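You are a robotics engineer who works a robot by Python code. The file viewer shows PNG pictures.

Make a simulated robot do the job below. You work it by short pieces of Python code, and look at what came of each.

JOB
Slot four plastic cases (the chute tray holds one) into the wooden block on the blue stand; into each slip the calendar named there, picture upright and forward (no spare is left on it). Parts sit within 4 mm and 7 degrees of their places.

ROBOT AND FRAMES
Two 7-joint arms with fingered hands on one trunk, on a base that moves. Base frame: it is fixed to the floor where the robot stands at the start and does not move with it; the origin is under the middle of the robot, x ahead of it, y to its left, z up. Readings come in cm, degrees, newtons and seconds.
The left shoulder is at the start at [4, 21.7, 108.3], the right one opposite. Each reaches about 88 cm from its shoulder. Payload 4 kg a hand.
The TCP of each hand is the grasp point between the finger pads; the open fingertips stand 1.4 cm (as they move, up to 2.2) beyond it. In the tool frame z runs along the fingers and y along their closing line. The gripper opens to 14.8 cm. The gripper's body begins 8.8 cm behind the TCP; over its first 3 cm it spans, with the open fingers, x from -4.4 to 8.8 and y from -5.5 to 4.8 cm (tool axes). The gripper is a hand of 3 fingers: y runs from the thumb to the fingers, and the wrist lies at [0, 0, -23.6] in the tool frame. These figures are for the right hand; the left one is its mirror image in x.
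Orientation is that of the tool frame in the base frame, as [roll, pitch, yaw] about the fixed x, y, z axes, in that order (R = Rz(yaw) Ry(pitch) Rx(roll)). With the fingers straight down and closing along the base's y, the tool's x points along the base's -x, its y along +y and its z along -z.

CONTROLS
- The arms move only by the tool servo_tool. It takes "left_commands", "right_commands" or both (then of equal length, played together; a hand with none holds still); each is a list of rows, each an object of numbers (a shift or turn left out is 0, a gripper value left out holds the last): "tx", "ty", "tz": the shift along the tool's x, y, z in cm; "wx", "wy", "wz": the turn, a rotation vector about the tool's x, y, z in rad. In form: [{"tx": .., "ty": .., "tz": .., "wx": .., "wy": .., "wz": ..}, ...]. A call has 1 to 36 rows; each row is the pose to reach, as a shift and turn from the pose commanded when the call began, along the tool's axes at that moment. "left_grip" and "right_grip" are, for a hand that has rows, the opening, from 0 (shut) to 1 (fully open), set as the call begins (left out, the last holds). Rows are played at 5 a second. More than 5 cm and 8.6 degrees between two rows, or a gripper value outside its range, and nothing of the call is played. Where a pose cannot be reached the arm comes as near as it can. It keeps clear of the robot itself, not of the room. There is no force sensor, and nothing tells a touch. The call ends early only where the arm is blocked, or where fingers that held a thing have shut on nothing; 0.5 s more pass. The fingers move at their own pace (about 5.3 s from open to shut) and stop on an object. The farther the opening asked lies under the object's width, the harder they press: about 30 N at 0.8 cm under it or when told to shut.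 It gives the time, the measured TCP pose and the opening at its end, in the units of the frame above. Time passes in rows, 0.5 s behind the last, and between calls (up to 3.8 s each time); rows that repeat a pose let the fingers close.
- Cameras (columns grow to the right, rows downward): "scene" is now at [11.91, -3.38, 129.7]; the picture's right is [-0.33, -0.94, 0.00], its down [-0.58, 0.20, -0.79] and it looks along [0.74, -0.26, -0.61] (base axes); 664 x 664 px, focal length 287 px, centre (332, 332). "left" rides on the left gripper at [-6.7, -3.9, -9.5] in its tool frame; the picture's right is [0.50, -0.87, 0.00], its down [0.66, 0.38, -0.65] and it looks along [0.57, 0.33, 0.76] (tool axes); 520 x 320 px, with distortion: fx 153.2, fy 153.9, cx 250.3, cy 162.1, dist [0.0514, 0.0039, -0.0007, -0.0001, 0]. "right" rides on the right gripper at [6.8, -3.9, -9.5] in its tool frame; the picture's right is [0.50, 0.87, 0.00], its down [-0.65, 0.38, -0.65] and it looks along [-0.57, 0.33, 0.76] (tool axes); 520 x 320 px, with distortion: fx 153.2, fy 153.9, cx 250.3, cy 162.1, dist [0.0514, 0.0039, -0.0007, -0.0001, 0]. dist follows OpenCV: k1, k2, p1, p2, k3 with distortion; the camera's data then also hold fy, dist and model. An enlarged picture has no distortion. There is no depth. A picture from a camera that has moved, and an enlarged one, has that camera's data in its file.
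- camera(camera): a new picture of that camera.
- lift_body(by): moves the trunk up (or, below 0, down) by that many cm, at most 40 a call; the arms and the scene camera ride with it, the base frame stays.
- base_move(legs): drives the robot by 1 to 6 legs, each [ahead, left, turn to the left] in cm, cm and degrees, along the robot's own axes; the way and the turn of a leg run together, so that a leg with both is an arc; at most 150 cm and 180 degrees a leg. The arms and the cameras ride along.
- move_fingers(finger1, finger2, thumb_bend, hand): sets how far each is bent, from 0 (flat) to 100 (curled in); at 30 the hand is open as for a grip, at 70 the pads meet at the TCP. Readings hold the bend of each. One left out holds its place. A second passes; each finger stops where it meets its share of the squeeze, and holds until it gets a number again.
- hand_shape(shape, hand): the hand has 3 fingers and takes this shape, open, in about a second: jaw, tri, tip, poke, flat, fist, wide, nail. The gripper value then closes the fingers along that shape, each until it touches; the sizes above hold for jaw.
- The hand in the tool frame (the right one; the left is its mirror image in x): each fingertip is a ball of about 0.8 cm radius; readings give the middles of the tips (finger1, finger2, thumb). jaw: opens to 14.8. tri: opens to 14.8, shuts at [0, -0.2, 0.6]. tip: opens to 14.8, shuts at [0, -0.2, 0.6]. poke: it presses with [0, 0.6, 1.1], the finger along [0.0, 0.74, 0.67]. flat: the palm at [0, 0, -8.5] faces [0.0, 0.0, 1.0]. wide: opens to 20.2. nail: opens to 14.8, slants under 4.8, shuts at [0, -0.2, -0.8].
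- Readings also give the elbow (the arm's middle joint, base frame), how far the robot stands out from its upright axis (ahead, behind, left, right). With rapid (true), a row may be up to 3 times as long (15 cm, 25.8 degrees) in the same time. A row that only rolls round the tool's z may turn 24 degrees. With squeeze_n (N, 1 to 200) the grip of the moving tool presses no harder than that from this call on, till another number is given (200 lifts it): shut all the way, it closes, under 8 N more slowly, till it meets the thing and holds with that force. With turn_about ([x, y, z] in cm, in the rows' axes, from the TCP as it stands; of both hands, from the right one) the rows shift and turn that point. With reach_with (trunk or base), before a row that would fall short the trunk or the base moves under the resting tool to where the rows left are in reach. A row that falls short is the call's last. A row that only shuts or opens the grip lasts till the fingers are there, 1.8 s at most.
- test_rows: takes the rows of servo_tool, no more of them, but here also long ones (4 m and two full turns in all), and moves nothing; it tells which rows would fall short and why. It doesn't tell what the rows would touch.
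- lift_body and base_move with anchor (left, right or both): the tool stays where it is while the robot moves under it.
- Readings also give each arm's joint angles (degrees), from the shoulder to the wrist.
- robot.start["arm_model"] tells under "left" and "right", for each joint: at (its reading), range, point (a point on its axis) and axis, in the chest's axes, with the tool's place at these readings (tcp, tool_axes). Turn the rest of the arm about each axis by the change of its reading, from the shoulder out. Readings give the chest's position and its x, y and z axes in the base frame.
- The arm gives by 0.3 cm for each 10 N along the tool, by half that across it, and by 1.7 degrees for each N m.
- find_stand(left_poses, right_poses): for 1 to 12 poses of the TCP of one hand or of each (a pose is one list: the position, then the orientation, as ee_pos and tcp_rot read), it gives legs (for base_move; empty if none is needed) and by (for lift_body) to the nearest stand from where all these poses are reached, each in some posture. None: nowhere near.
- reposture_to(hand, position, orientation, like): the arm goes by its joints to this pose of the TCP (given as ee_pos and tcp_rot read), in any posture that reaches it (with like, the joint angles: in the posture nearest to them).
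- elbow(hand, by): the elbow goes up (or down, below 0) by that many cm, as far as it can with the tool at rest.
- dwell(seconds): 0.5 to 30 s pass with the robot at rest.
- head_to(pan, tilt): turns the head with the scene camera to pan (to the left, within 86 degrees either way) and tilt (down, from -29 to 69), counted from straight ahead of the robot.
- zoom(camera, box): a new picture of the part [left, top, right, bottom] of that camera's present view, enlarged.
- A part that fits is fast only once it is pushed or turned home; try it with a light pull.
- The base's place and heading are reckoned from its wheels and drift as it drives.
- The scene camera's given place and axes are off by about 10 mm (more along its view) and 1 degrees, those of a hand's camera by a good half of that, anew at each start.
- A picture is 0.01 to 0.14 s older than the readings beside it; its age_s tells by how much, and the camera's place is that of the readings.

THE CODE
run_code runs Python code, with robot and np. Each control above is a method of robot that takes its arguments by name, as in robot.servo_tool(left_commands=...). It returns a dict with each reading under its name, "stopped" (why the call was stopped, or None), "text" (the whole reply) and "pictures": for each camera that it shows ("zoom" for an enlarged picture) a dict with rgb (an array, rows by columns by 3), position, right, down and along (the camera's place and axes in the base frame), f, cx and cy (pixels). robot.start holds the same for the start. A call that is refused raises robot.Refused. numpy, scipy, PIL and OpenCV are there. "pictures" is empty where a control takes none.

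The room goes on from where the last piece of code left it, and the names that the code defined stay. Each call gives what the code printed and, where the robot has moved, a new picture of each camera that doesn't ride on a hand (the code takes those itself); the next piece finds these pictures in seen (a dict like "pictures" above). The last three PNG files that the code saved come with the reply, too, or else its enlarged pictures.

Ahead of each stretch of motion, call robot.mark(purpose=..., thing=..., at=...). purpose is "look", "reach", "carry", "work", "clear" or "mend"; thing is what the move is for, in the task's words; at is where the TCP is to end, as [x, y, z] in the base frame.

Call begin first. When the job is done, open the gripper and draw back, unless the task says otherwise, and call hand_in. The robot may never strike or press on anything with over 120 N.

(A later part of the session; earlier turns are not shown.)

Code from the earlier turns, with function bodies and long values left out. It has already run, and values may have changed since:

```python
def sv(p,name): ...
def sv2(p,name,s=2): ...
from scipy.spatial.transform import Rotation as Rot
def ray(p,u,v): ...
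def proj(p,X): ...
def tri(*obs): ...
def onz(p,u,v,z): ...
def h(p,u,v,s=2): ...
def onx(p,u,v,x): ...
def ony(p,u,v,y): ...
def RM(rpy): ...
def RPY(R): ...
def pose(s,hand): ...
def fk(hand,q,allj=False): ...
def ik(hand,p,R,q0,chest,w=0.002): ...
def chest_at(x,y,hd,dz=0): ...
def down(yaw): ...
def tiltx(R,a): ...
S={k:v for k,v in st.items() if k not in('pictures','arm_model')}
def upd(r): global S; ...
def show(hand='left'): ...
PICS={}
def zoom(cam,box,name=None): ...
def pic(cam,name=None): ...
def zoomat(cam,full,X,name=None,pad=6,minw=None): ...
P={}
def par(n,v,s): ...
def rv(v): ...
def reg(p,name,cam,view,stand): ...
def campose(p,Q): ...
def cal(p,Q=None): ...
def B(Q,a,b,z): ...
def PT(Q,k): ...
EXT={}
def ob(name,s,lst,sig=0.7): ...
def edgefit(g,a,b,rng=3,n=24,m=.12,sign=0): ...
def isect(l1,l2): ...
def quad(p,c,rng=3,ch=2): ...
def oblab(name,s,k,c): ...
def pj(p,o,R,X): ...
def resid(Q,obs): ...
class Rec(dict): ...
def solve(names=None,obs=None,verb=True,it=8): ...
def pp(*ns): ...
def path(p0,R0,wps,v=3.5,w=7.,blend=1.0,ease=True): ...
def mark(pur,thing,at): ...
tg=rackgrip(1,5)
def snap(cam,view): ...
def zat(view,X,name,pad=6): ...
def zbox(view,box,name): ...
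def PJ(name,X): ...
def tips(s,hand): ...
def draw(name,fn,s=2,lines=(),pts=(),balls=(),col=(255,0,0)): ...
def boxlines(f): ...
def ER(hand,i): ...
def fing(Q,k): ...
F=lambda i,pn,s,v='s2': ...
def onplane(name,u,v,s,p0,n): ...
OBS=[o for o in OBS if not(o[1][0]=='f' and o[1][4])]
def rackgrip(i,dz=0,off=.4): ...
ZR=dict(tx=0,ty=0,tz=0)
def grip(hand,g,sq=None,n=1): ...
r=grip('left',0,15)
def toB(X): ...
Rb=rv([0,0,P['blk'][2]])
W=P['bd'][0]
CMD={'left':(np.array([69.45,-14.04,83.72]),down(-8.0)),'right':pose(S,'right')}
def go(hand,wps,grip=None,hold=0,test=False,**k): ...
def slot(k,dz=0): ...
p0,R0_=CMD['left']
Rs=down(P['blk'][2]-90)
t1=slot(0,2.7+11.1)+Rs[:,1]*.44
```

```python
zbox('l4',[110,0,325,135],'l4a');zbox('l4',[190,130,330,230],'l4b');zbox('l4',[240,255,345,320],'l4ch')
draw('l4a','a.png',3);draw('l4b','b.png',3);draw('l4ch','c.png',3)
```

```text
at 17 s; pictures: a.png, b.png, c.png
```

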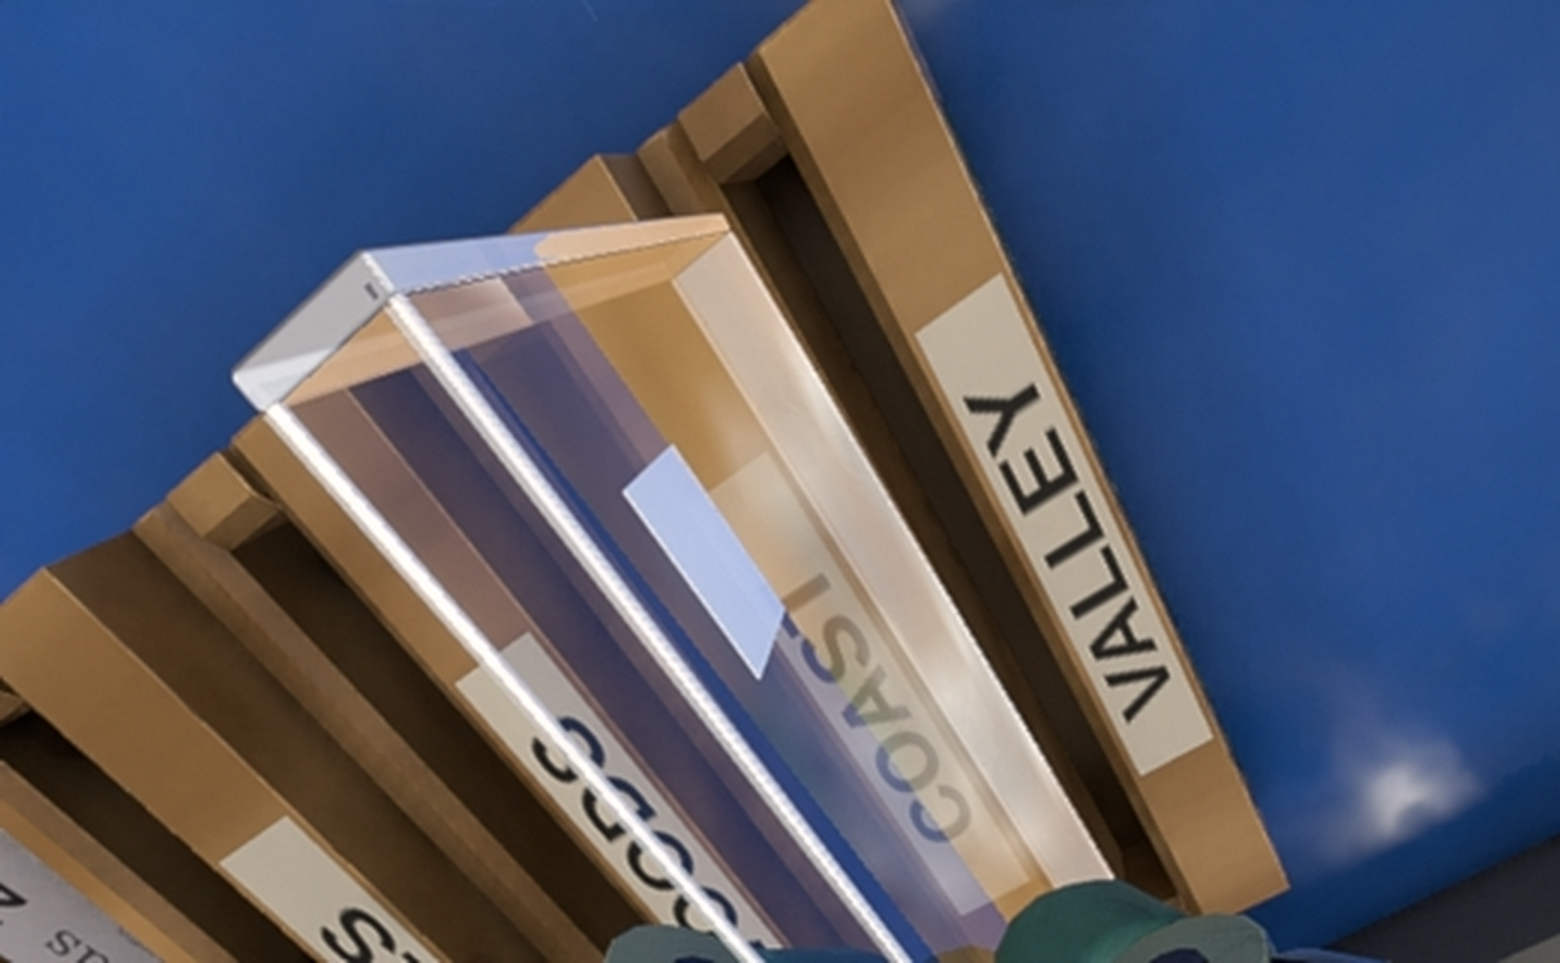

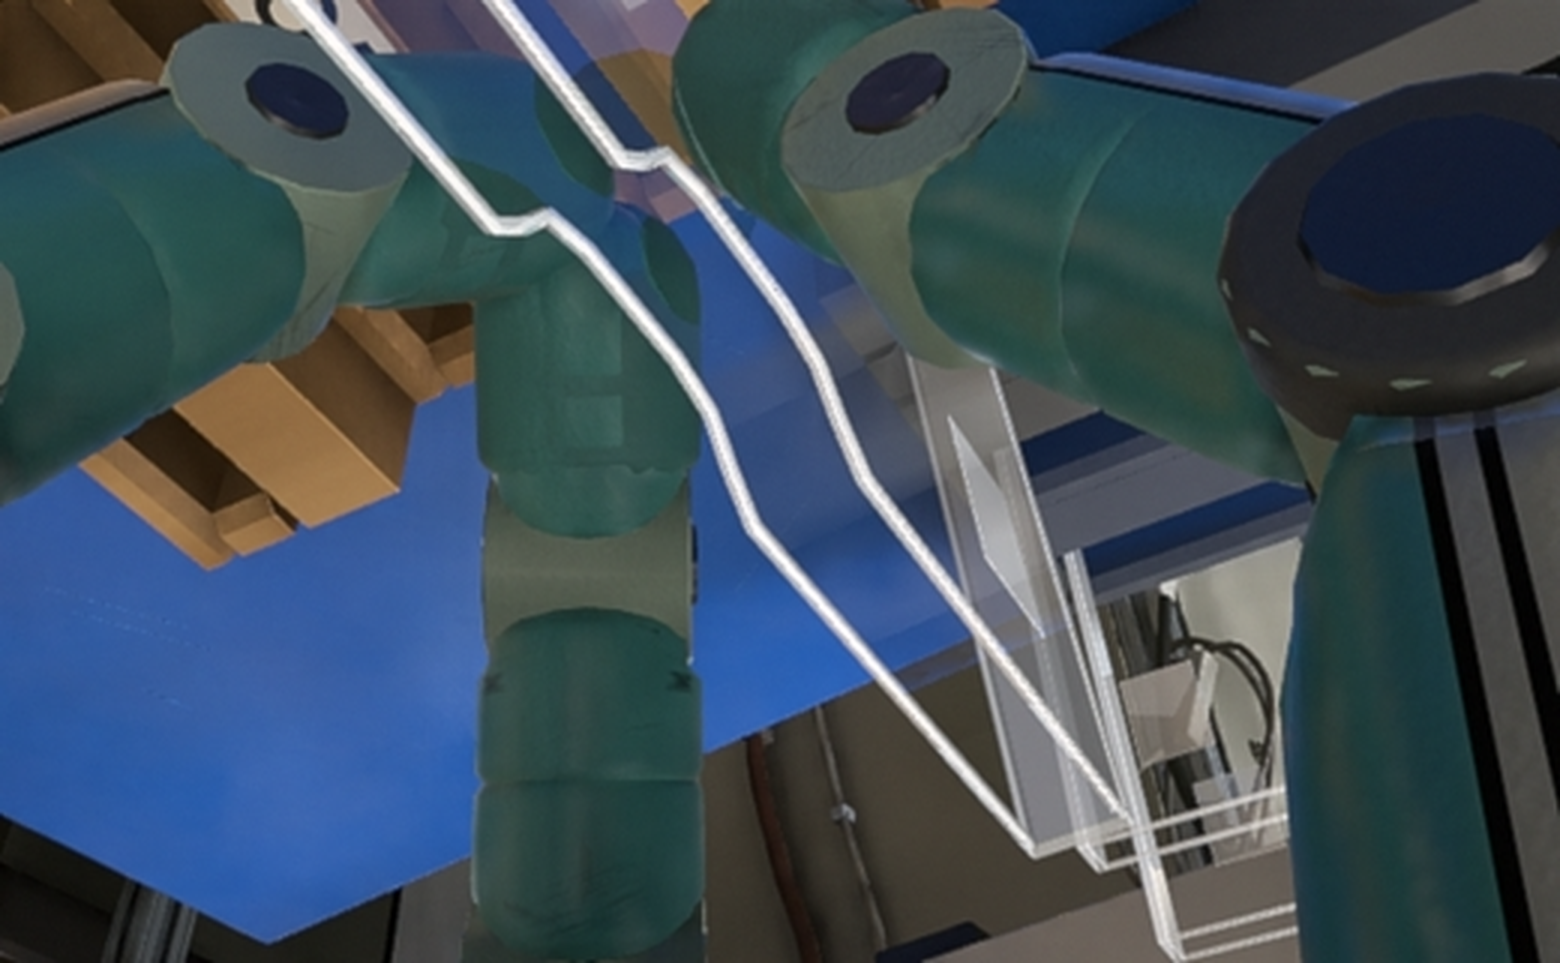

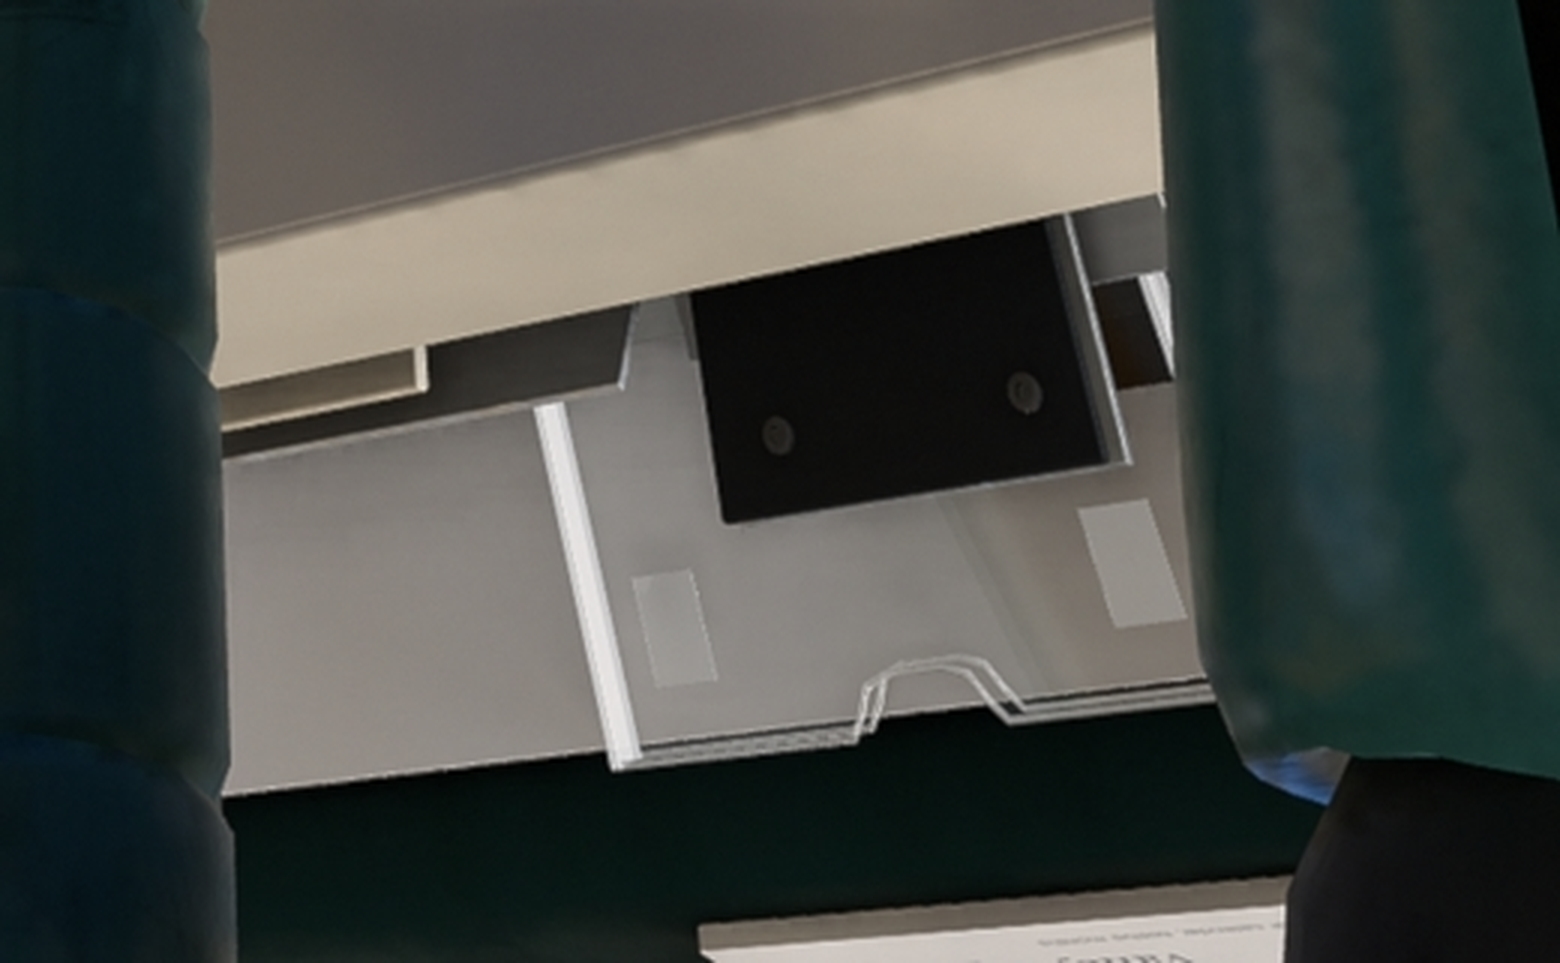

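```python
def objpt(Q,k):
    _,n,sz,a,b,z=k;w,t,H=Q[sz][:3];q=Q[n];return B(Q,*(q[:3]+rv(q[3:])@np.array([a*t/2,b*w/2,z*H])))
EXT['o']=objpt
def O(n,sz='cs'): return lambda a,b,z:('o',n,sz,a,b,z)
par('h4',[2.8,0,7,0,0,0],[2,2,2,8,8,8]);c=O('h4')
ob('s4h',2,[(c(1,1,1),166,198),(c(-1,1,0),143,725),(c(-1,-1,0),992,772),(c(1,-1,1),1171,246),(c(-1,-1,1),1184,300),(('step',0,1),92,950),(('step',0,-1),1054,1023),(('step',1,-1),1054,751),(('step',2,-1),1052,492),(('back',1),162,33),(('back',-1),1029,85),(('bot',0,1),89,1078),(('bot',0,-1),1000,1149)])
oblab('s4h',2,0,[324,881,815,917,820,996,321,958])
oblab('l4a',3,0,[1142,776,916,333,1001,273,1213,738])
ob('l4a',3,[(c(1,-1,1),231,377),(c(-1,-1,1),364,250),(c(-1,-1,0),724,213),(('line',c(-1,-1,0),c(-1,1,0)),1116,879),(('step',1,-1),598,154),(('step',3,-1),46,568),(('step',0,1),1290,887),(('lab',3,'BR'),285,817),(('lab',3,'TR'),219,863)])
ob('l4b',3,[(c(1,1,1),1032,859),(('back',1),210,571),(('step',3,1),401,490)])
solve();pp('cam_scene','cam_left','zt','blk','bd','cs','h4','v_l4','v_s4','rc2','rz')
```

```text
rms 0.87 n 197
cam_scene [ 0.37  0.06  1.27 -0.36 -0.23 -0.57] +- [0.09 0.08 0.1  0.07 0.1  0.09]
cam_left [ 0.77  0.17  1.2  -0.23 -0.09 -0.11] +- [0.04 0.06 0.07 0.07 0.1  0.1 ]
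zt [72.08] +- [0.09]
blk [ 67.88 -30.09  -9.97] +- [0.04 0.04 0.11]
bd [16.34  4.18  4.3   2.01  0.15  1.77  8.5 ] +- [0.03 0.01 0.02 0.01 0.01 0.01 0.02]
cs [14.31  1.03 12.36] +- [0.03 0.01 0.05]
h4 [ 3.29  0.4   7.33 -0.15 -3.1   1.11] +- [0.03 0.01 0.05 0.1  0.14 0.09]
v_l4 [-0.01 -0.    0.02 -0.06 -0.03  0.03] +- [0.04 0.03 0.03 0.06 0.06 0.06]
v_s4 [-0.   -0.01 -0.01  0.01 -0.   -0.  ] +- [0.04 0.04 0.03 0.04 0.05 0.05]
rc2 [ 69.69 -10.29  -7.93   0.02] +- [0.04 0.04 0.13 0.29]
rz [85.16] +- [0.08]
at 17 s; pictures: none, as the robot has not moved
```

```python
Rb=rv([0,0,P['blk'][2]])
print('floor',toB(onplane('l4a',754,181,3,B(P,3.38,0,0),Rb[:,0])),toB(onplane('l1blk',700,738,3,B(P,0,7.3,0),Rb[:,1])))
def held(hand,n):
    q=P[n];Rb=rv([0,0,P['blk'][2]]);po=B(P,*q[:3]);Ro=Rb@rv(q[3:]);p,R=CMD[hand];return Ro.T@(p-po),Ro.T@R
def tcpfor(G,pos,rot=(0,0,0)):
    Ro=rv([0,0,P['blk'][2]])@rv(rot);return np.array(pos)+Ro@G[0],Ro@G[1]
G=held('left','h4')
mark('carry','first plastic case into the VALLEY slot',tcpfor(G,slot(0,-3))[0])
go('left',[tcpfor(G,slot(0,1.0)),tcpfor(G,slot(0,-1.0))],v=.8,w=2)
snap('left','l5');snap('scene','s5')
zat('s5',[slot(0,16)+[0,8,0],slot(0,16)+[0,-8,0],slot(0,-4)+[-3,9,0]],'s5h');zbox('l5',[110,0,325,135],'l5a')
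def caselines(pos,sz='cs',rot=(0,0,0)):
    Q=dict(P);Q['tmp']=np.r_[toB(pos),rot];return boxlines(lambda a,b,z:objpt(Q,('o','tmp',sz,a,b,z)))
draw('s5h','a.png',2,lines=caselines(slot(0,-1)));draw('l5a','b.png',3,lines=caselines(slot(0,-1)))
```

```text
floor [ 3.38 -7.27  0.86] [7.56 7.3  2.8 ]
7 rows; at [ 71.07 -30.99  86.14] [-177.0, 0.2, 79.5] err [-0.07  0.12  0.04] [-0.34 -0.04  0.53] w 1.32 [[-0.35, 0.49, 0.36], [0.74, 0.47, 0.23], [0.06, -1.69, 0.6]]
at 19 s; pictures: scene, a.png, b.png
```

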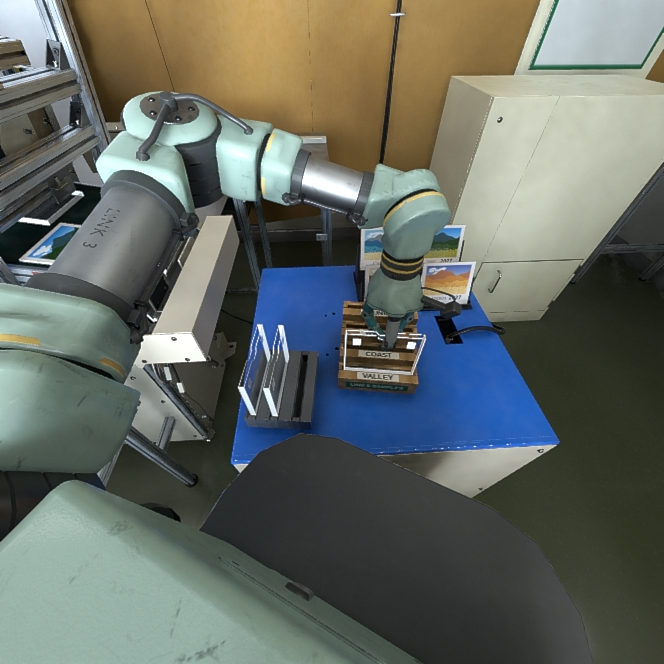

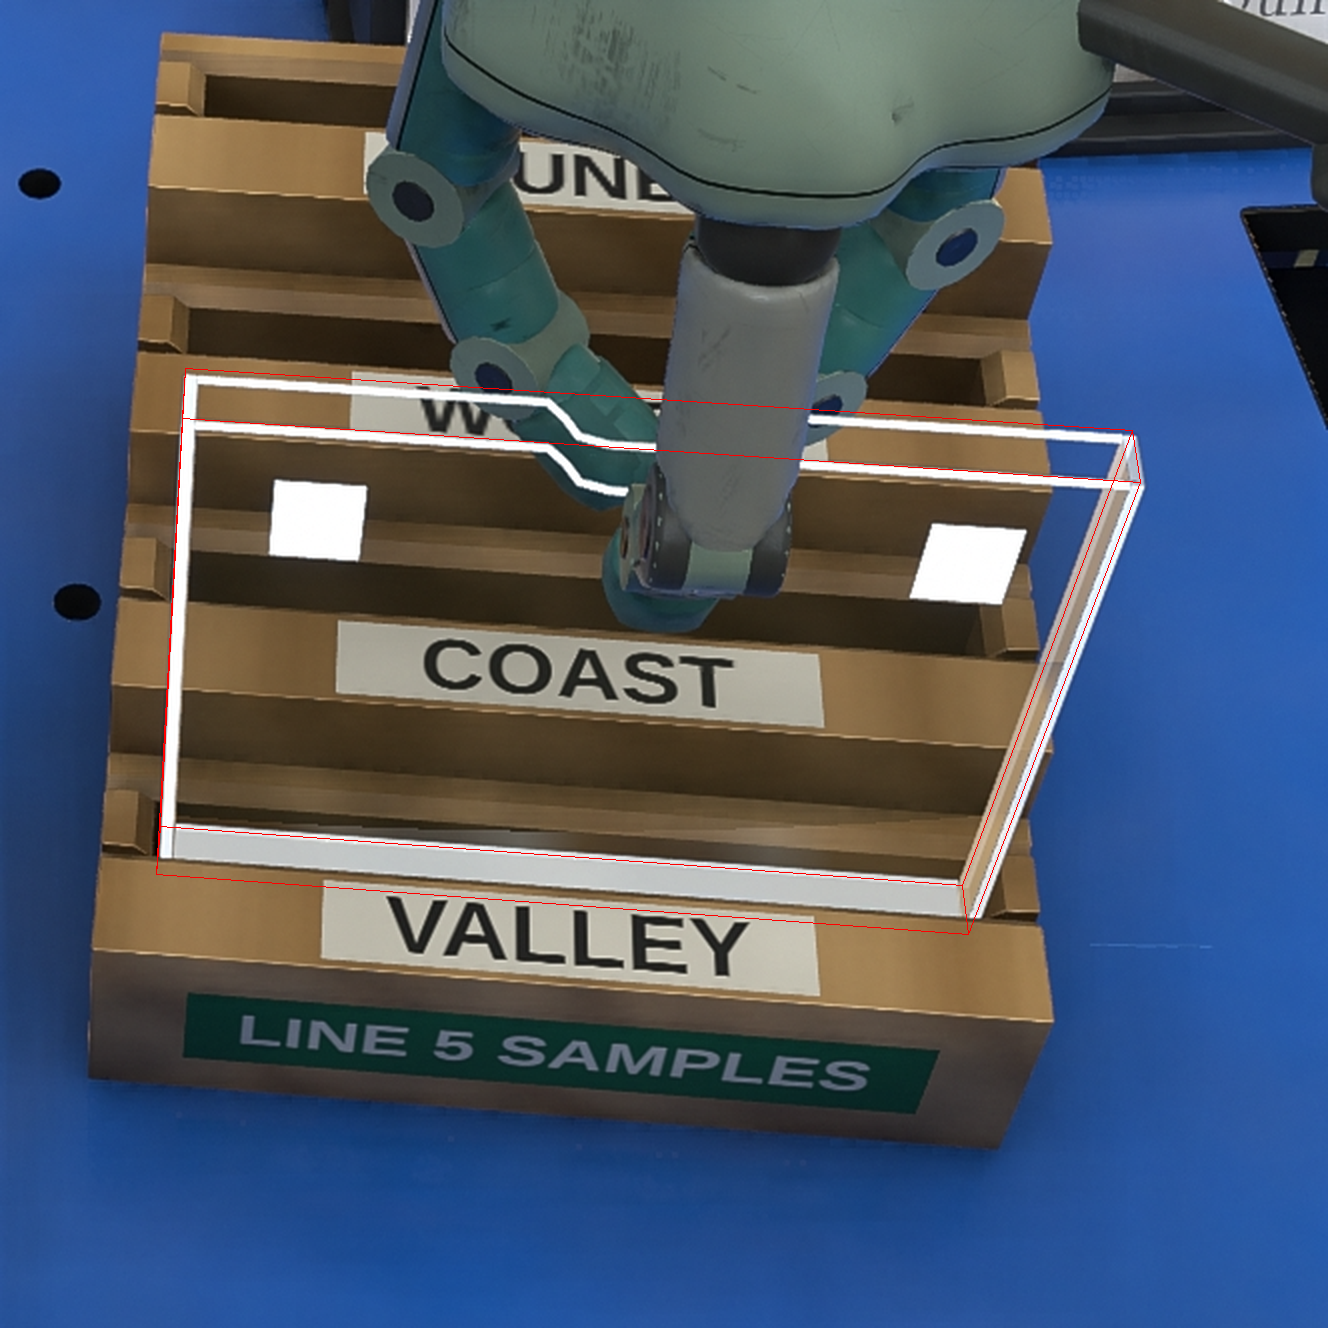

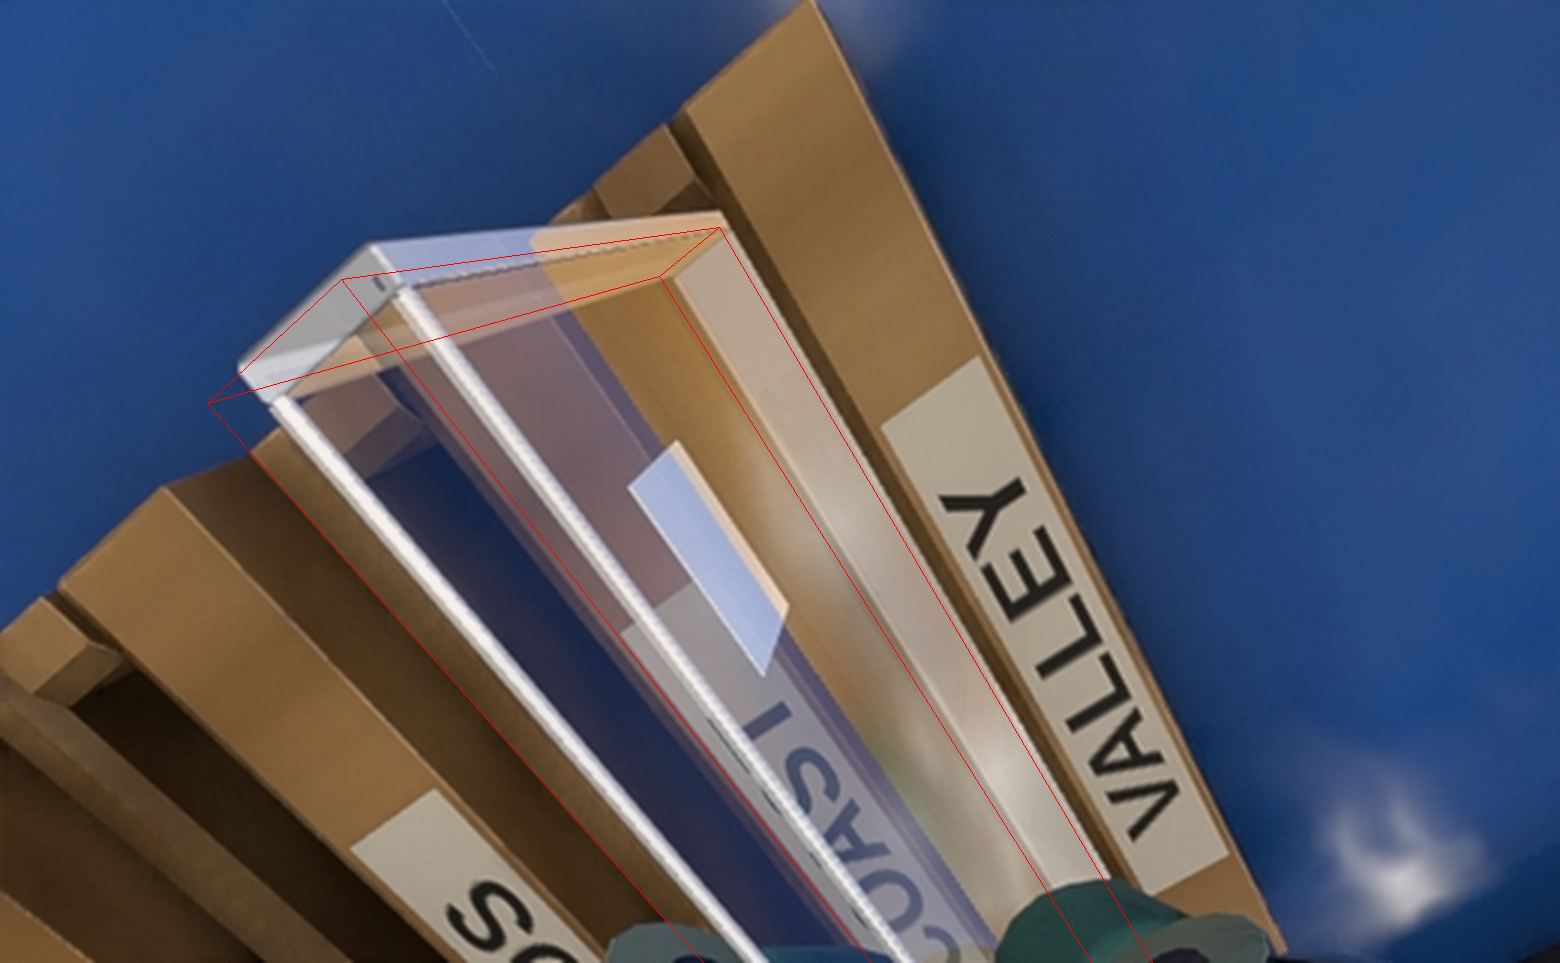

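```python
go('left',[tcpfor(G,slot(0,-3.6)+[.05,.04,0])],v=.9)
mark('clear','first plastic case',CMD['left'][0]+[0,0,4])
grip('left',0.24)
p0,R0_=CMD['left'];mark('reach','second plastic case in the rack',rackgrip(2)[0])
go('left',[(p0+[0,0,5],R0_),(p0+[0,2,6.5],down(-95)),(rackgrip(2,6.5)[0],down(-9)),rackgrip(2,3.4)],v=2.5,w=7.5)
snap('left','l6');snap('scene','s6')
zat('s6',[slot(0,12)+[0,8,0],slot(0,12)+[0,-8,0],slot(0,-4)+[-3,9,0]],'s6b')
zat('s6',[rackgrip(2,4)[0]+[0,7,8],rackgrip(2,4)[0]+[-7,-7,-6]],'s6h')
draw('s6b','a.png',2,lines=caselines(slot(0,-3.5)))
draw('s6h','b.png',2,balls=tips(S,'left'),lines=boxlines(lambda a,b,z:PT(P,('rc',2,a,b,z))))
```

```text
5 rows; at [ 71.16 -31.05  83.56] [-177.0, 0.0, 79.0] err [-0.03  0.02  0.06] [-0.14 -0.08  0.03] w 1.33 [[-0.35, 0.49, 0.36], [0.74, 0.47, 0.23], [0.06, -1.69, 0.6]]
t 21.7 w 3.45 [61.0, 61.0, 61.0] [[-2.06, 1.32, 0.61], [2.08, 1.22, 0.62], [0.05, -2.57, 0.57]] [71.15, -31.08, 83.56] [-177.0, 0.0, 79.0]
18 rows; at [69.71 -9.72 87.08] [-179.8, -0.1, 172.5] err [-0.04  0.18 -0.03] [-0.18  0.13  0.43] w 3.48 [[-2.15, 1.29, 0.69], [2.25, 1.23, 0.53], [0.05, -2.57, 0.57]]
at 26 s; pictures: scene, a.png, b.png
```

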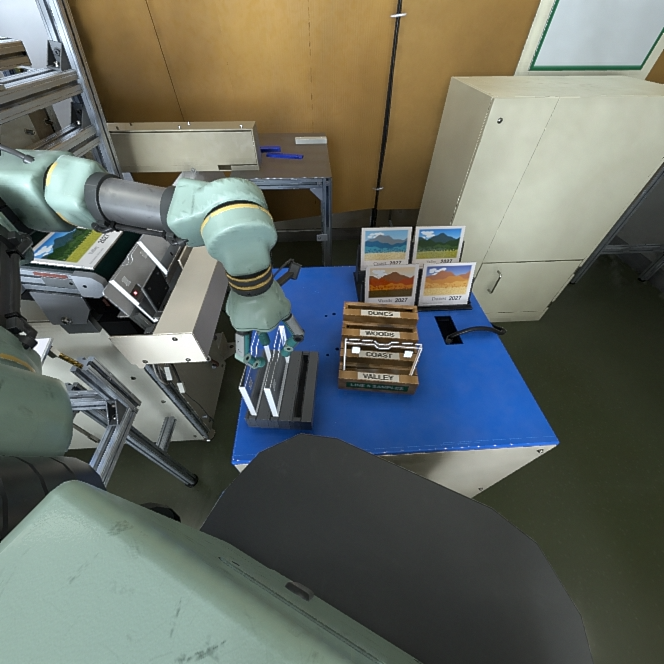

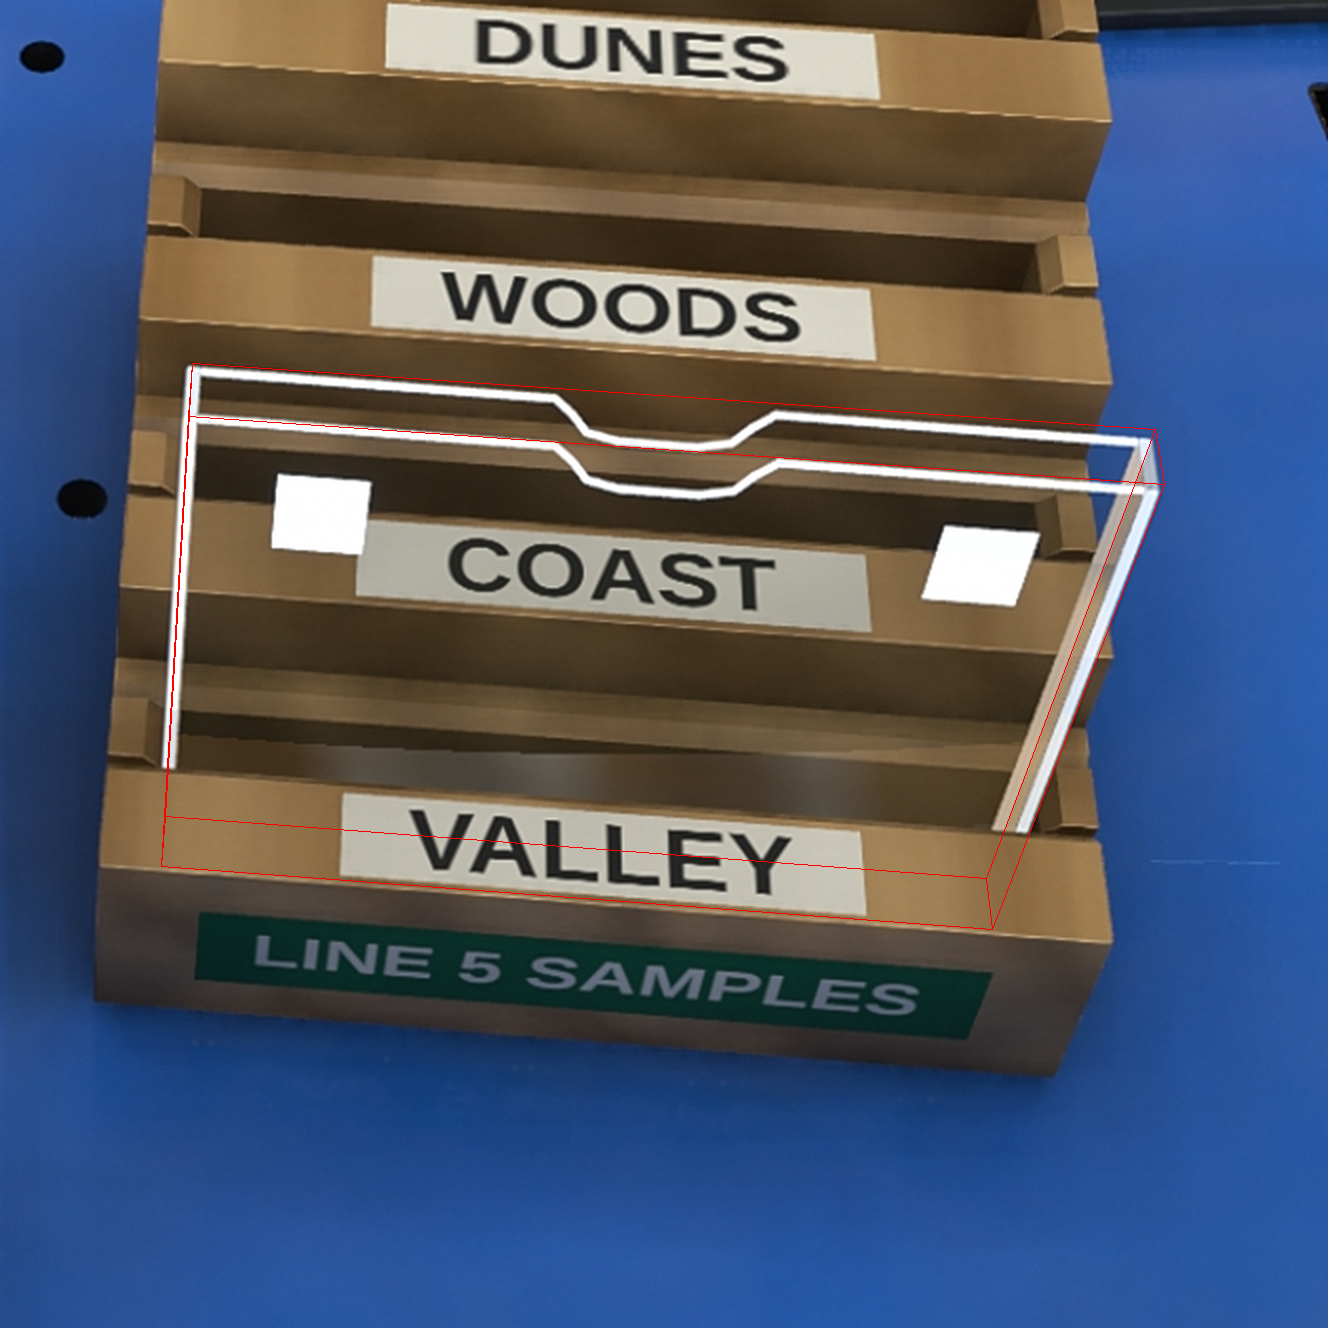

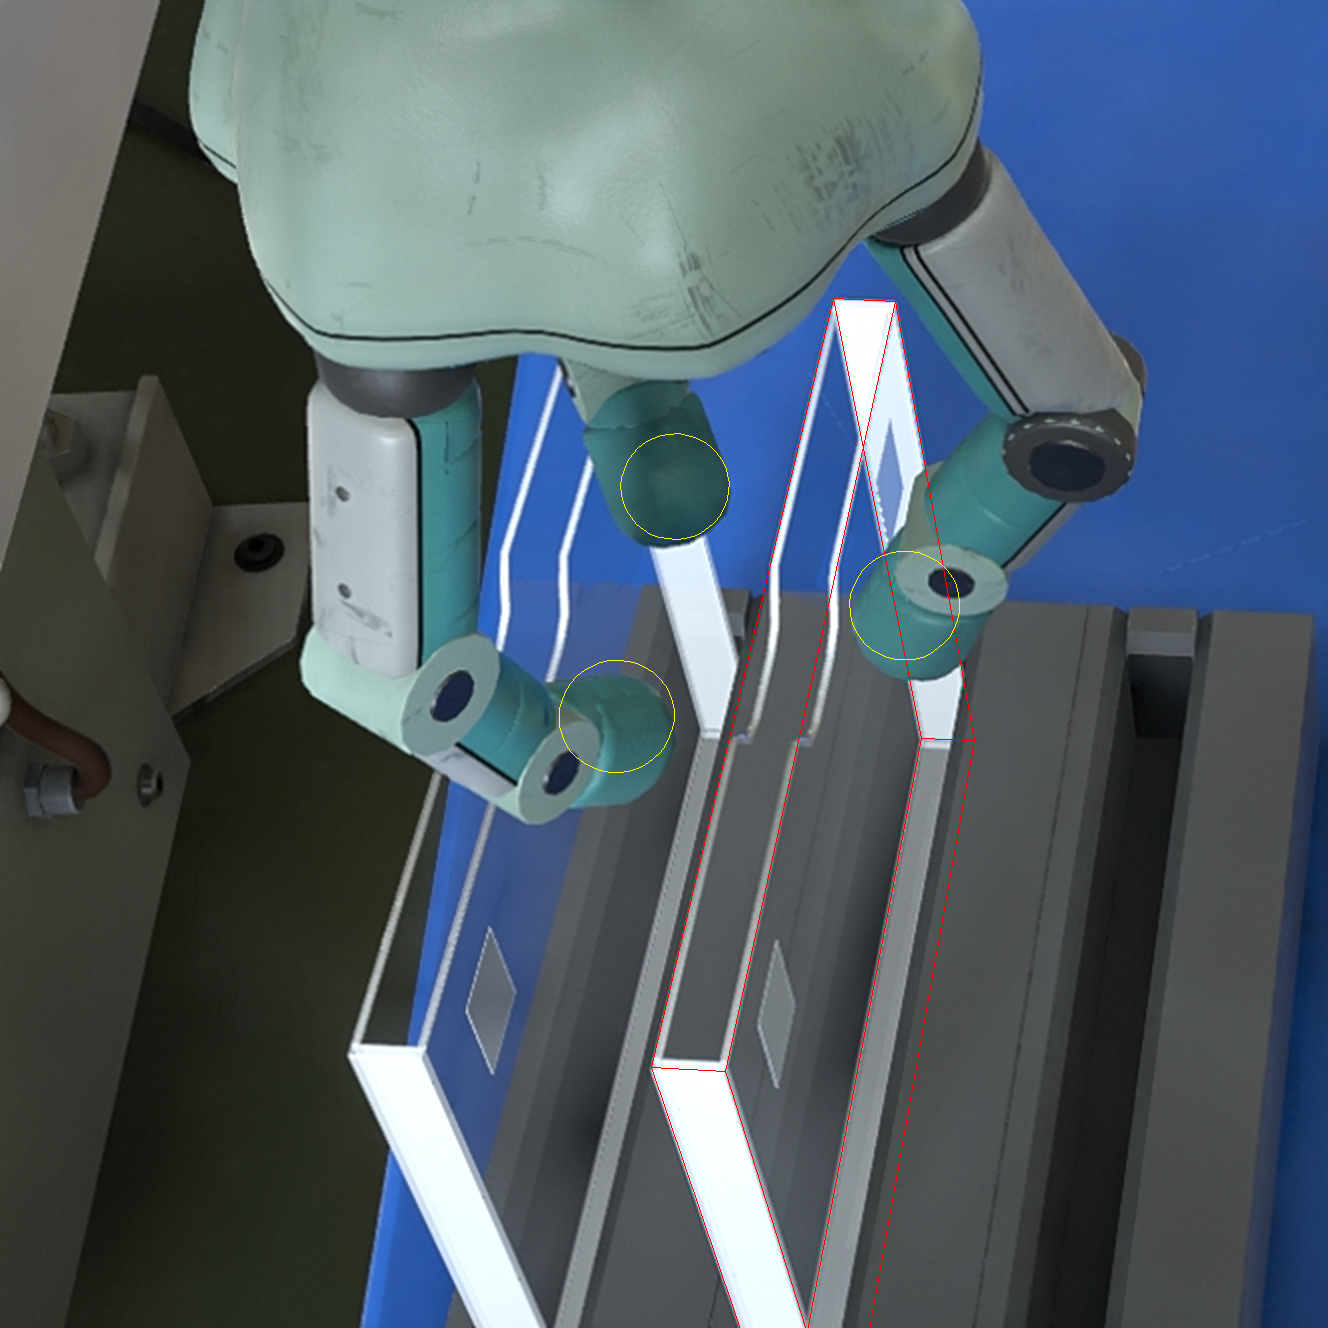

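```python
for v in ['l1','l2','l3','l4','l5','l6']:
    p=PICS[v];t,R=pose(p['S'],'left');Rc=np.array([p['right'],p['down'],p['along']]).T
    print(v,R.T@(p['position']-t),np.degrees(Rot.from_matrix(R.T@Rc).as_rotvec()),p['S']['chest position'])
for v in ['s2','s3','s4','s5','s6']: print(v,PICS[v]['position'],PICS[v]['along']*100)
```

```text
l1 [-6.64 -3.76 -9.56] [-36.88  21.31 -57.37] [26.06, -15.79, 108.13]
l2 [-6.68 -3.78 -9.65] [-36.95  21.39 -57.28] [26.02, -15.61, 108.17]
l3 [-6.73 -3.79 -9.45] [-36.82  21.25 -57.32] [26.03, -15.62, 108.16]
l4 [-6.66 -3.98 -9.63] [-36.99  21.32 -57.29] [25.98, -15.61, 108.13]
l5 [-6.8  -4.01 -9.51] [-37.24  21.36 -57.36] [25.98, -15.62, 108.13]
l6 [-6.6  -3.85 -9.55] [-36.99  21.13 -57.25] [26.13, -15.51, 108.26]
s2 [ 36.7  -17.39 128.01] [ 66.32  -6.33 -74.58]
s3 [ 36.7  -17.4  128.01] [ 66.31  -6.33 -74.58]
s4 [ 36.71 -17.5  127.95] [ 66.31  -6.27 -74.59]
s5 [ 36.71 -17.51 127.95] [ 66.31  -6.26 -74.59]
s6 [ 36.69 -17.36 128.08] [ 66.32  -6.35 -74.57]
at 26 s; pictures: none, as the robot has not moved
```

```python
zbox('l6',[110,0,390,215],'l6a')
draw('l6a','a.png',3,balls=tips(S,'left'),lines=boxlines(lambda a,b,z:PT(P,('rc',2,a,b,z)))+boxlines(lambda a,b,z:PT(P,('rc',3,a,b,z))))
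```

```text
at 26 s; pictures: a.png
```

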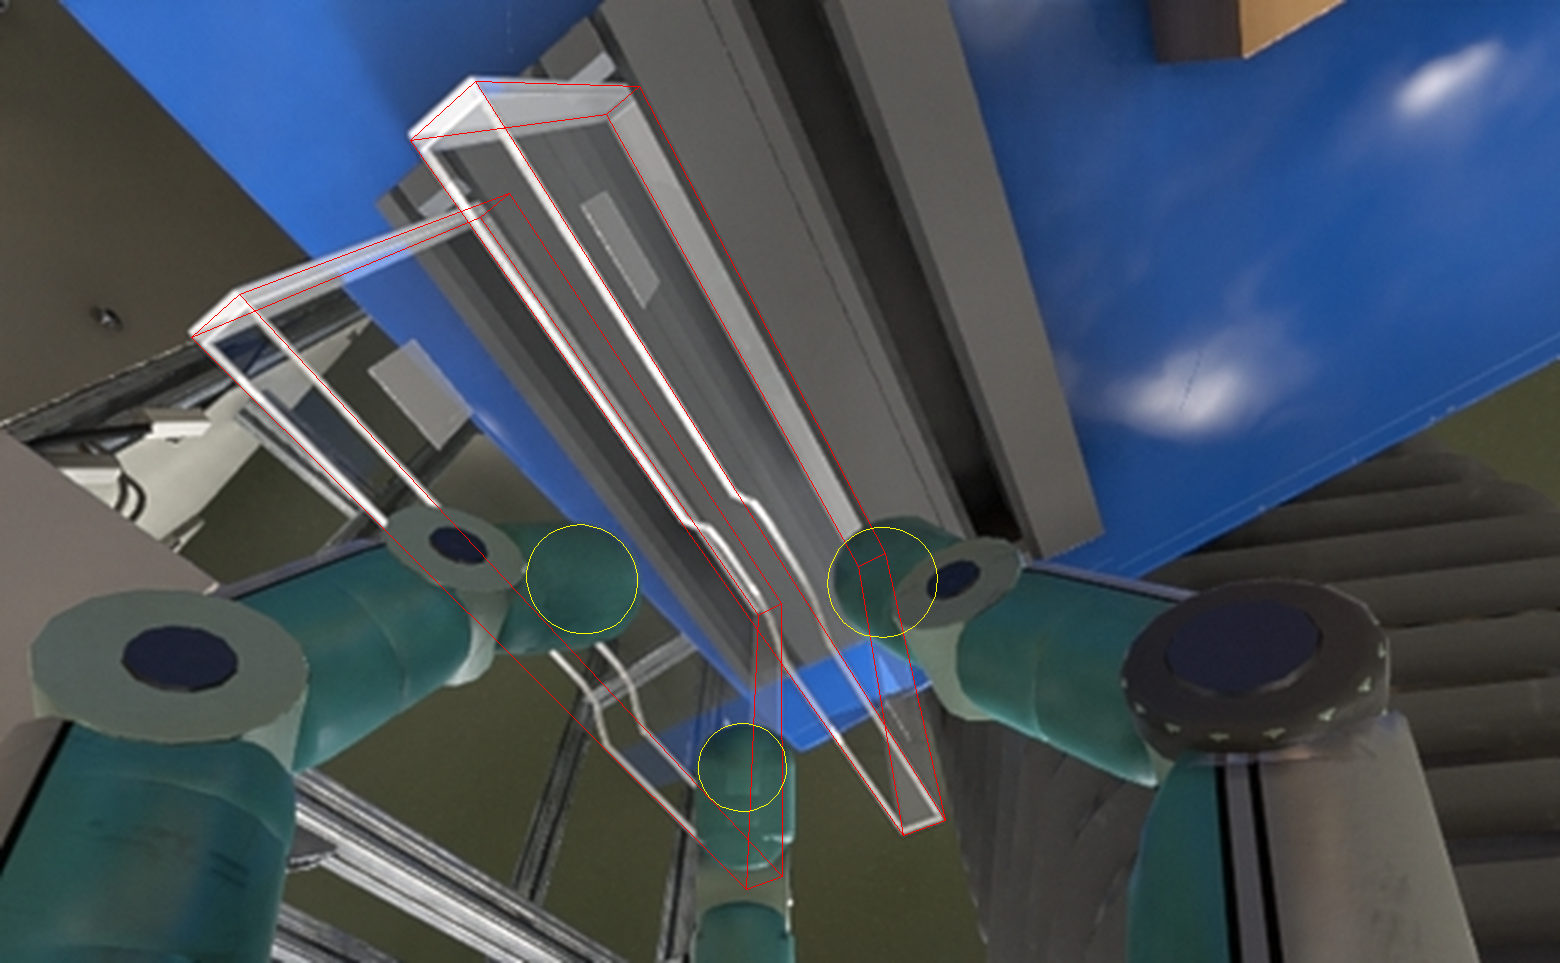

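```python
def reg(p,name,cam,view,stand):
    p=dict(p);p.update(cam=cam,view=view,stand=stand);PICS[name]=p;par('v_'+view,[0]*6,[.07]*3+[.1]*3);return p
for n in list(P):
    if n.startswith('v_'): par(n,[0]*6,[.07]*3+[.1]*3)
go('left',[rackgrip(2,0,.35)],v=1.4)
r=grip('left',0,8)
p0,R0_=CMD['left']
t1=slot(1,2.5+11.0)+Rs[:,1]*.3
mark('carry','second plastic case to the COAST slot',t1-[0,0,6])
top=P['zt'][0]+.8+12.36+11+1.5
print(top)
wps=[(p0+[0,0,7],R0_),(np.r_[p0[:2]+[.3,-1.5],top],down(-12)),(np.r_[t1[:2],top+.5],Rs),(t1,Rs)]
if 0.8<S['left_grip_width']<2.4:
    go('left',wps,v=2.7,w=7.5)
    snap('left','l7');snap('scene','s7')
    zat('s7',[slot(1,17)+[0,8,0],slot(1,17)+[0,-8,0],slot(0,0)+[-3,9,0]],'s7h');zbox('l7',[110,0,325,135],'l7a');zbox('l7',[190,130,330,230],'l7b')
    draw('s7h','a.png',2);draw('l7a','b.png',3)
```

```text
5 rows; at [69.65 -9.83 83.71] [-179.8, -0.1, 172.5] err [-0.09  0.12 -0.  ] [-0.18  0.13  0.43] w 3.48 [[-2.15, 1.29, 0.69], [2.25, 1.23, 0.53], [0.05, -2.57, 0.57]]
t 29.4 w 1.21 [70.0, 70.0, 65.0] [[-0.75, 0.6, 0.38], [0.71, 0.53, 0.55], [0.02, -1.57, 0.62]] [69.67, -9.8, 83.69] [-179.8, -0.1, 172.5]
97.74406005390087
22 rows; at [ 75.16 -31.36  91.82] [179.7, 0.2, 80.5] err [ 0.11 -0.01 -0.07] [-0.25 -0.26  0.41] w 1.33 [[-0.82, 0.51, 0.44], [0.74, 0.54, 0.52], [0.04, -1.66, 0.58]]
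at 34 s; pictures: scene, a.png, b.png
```

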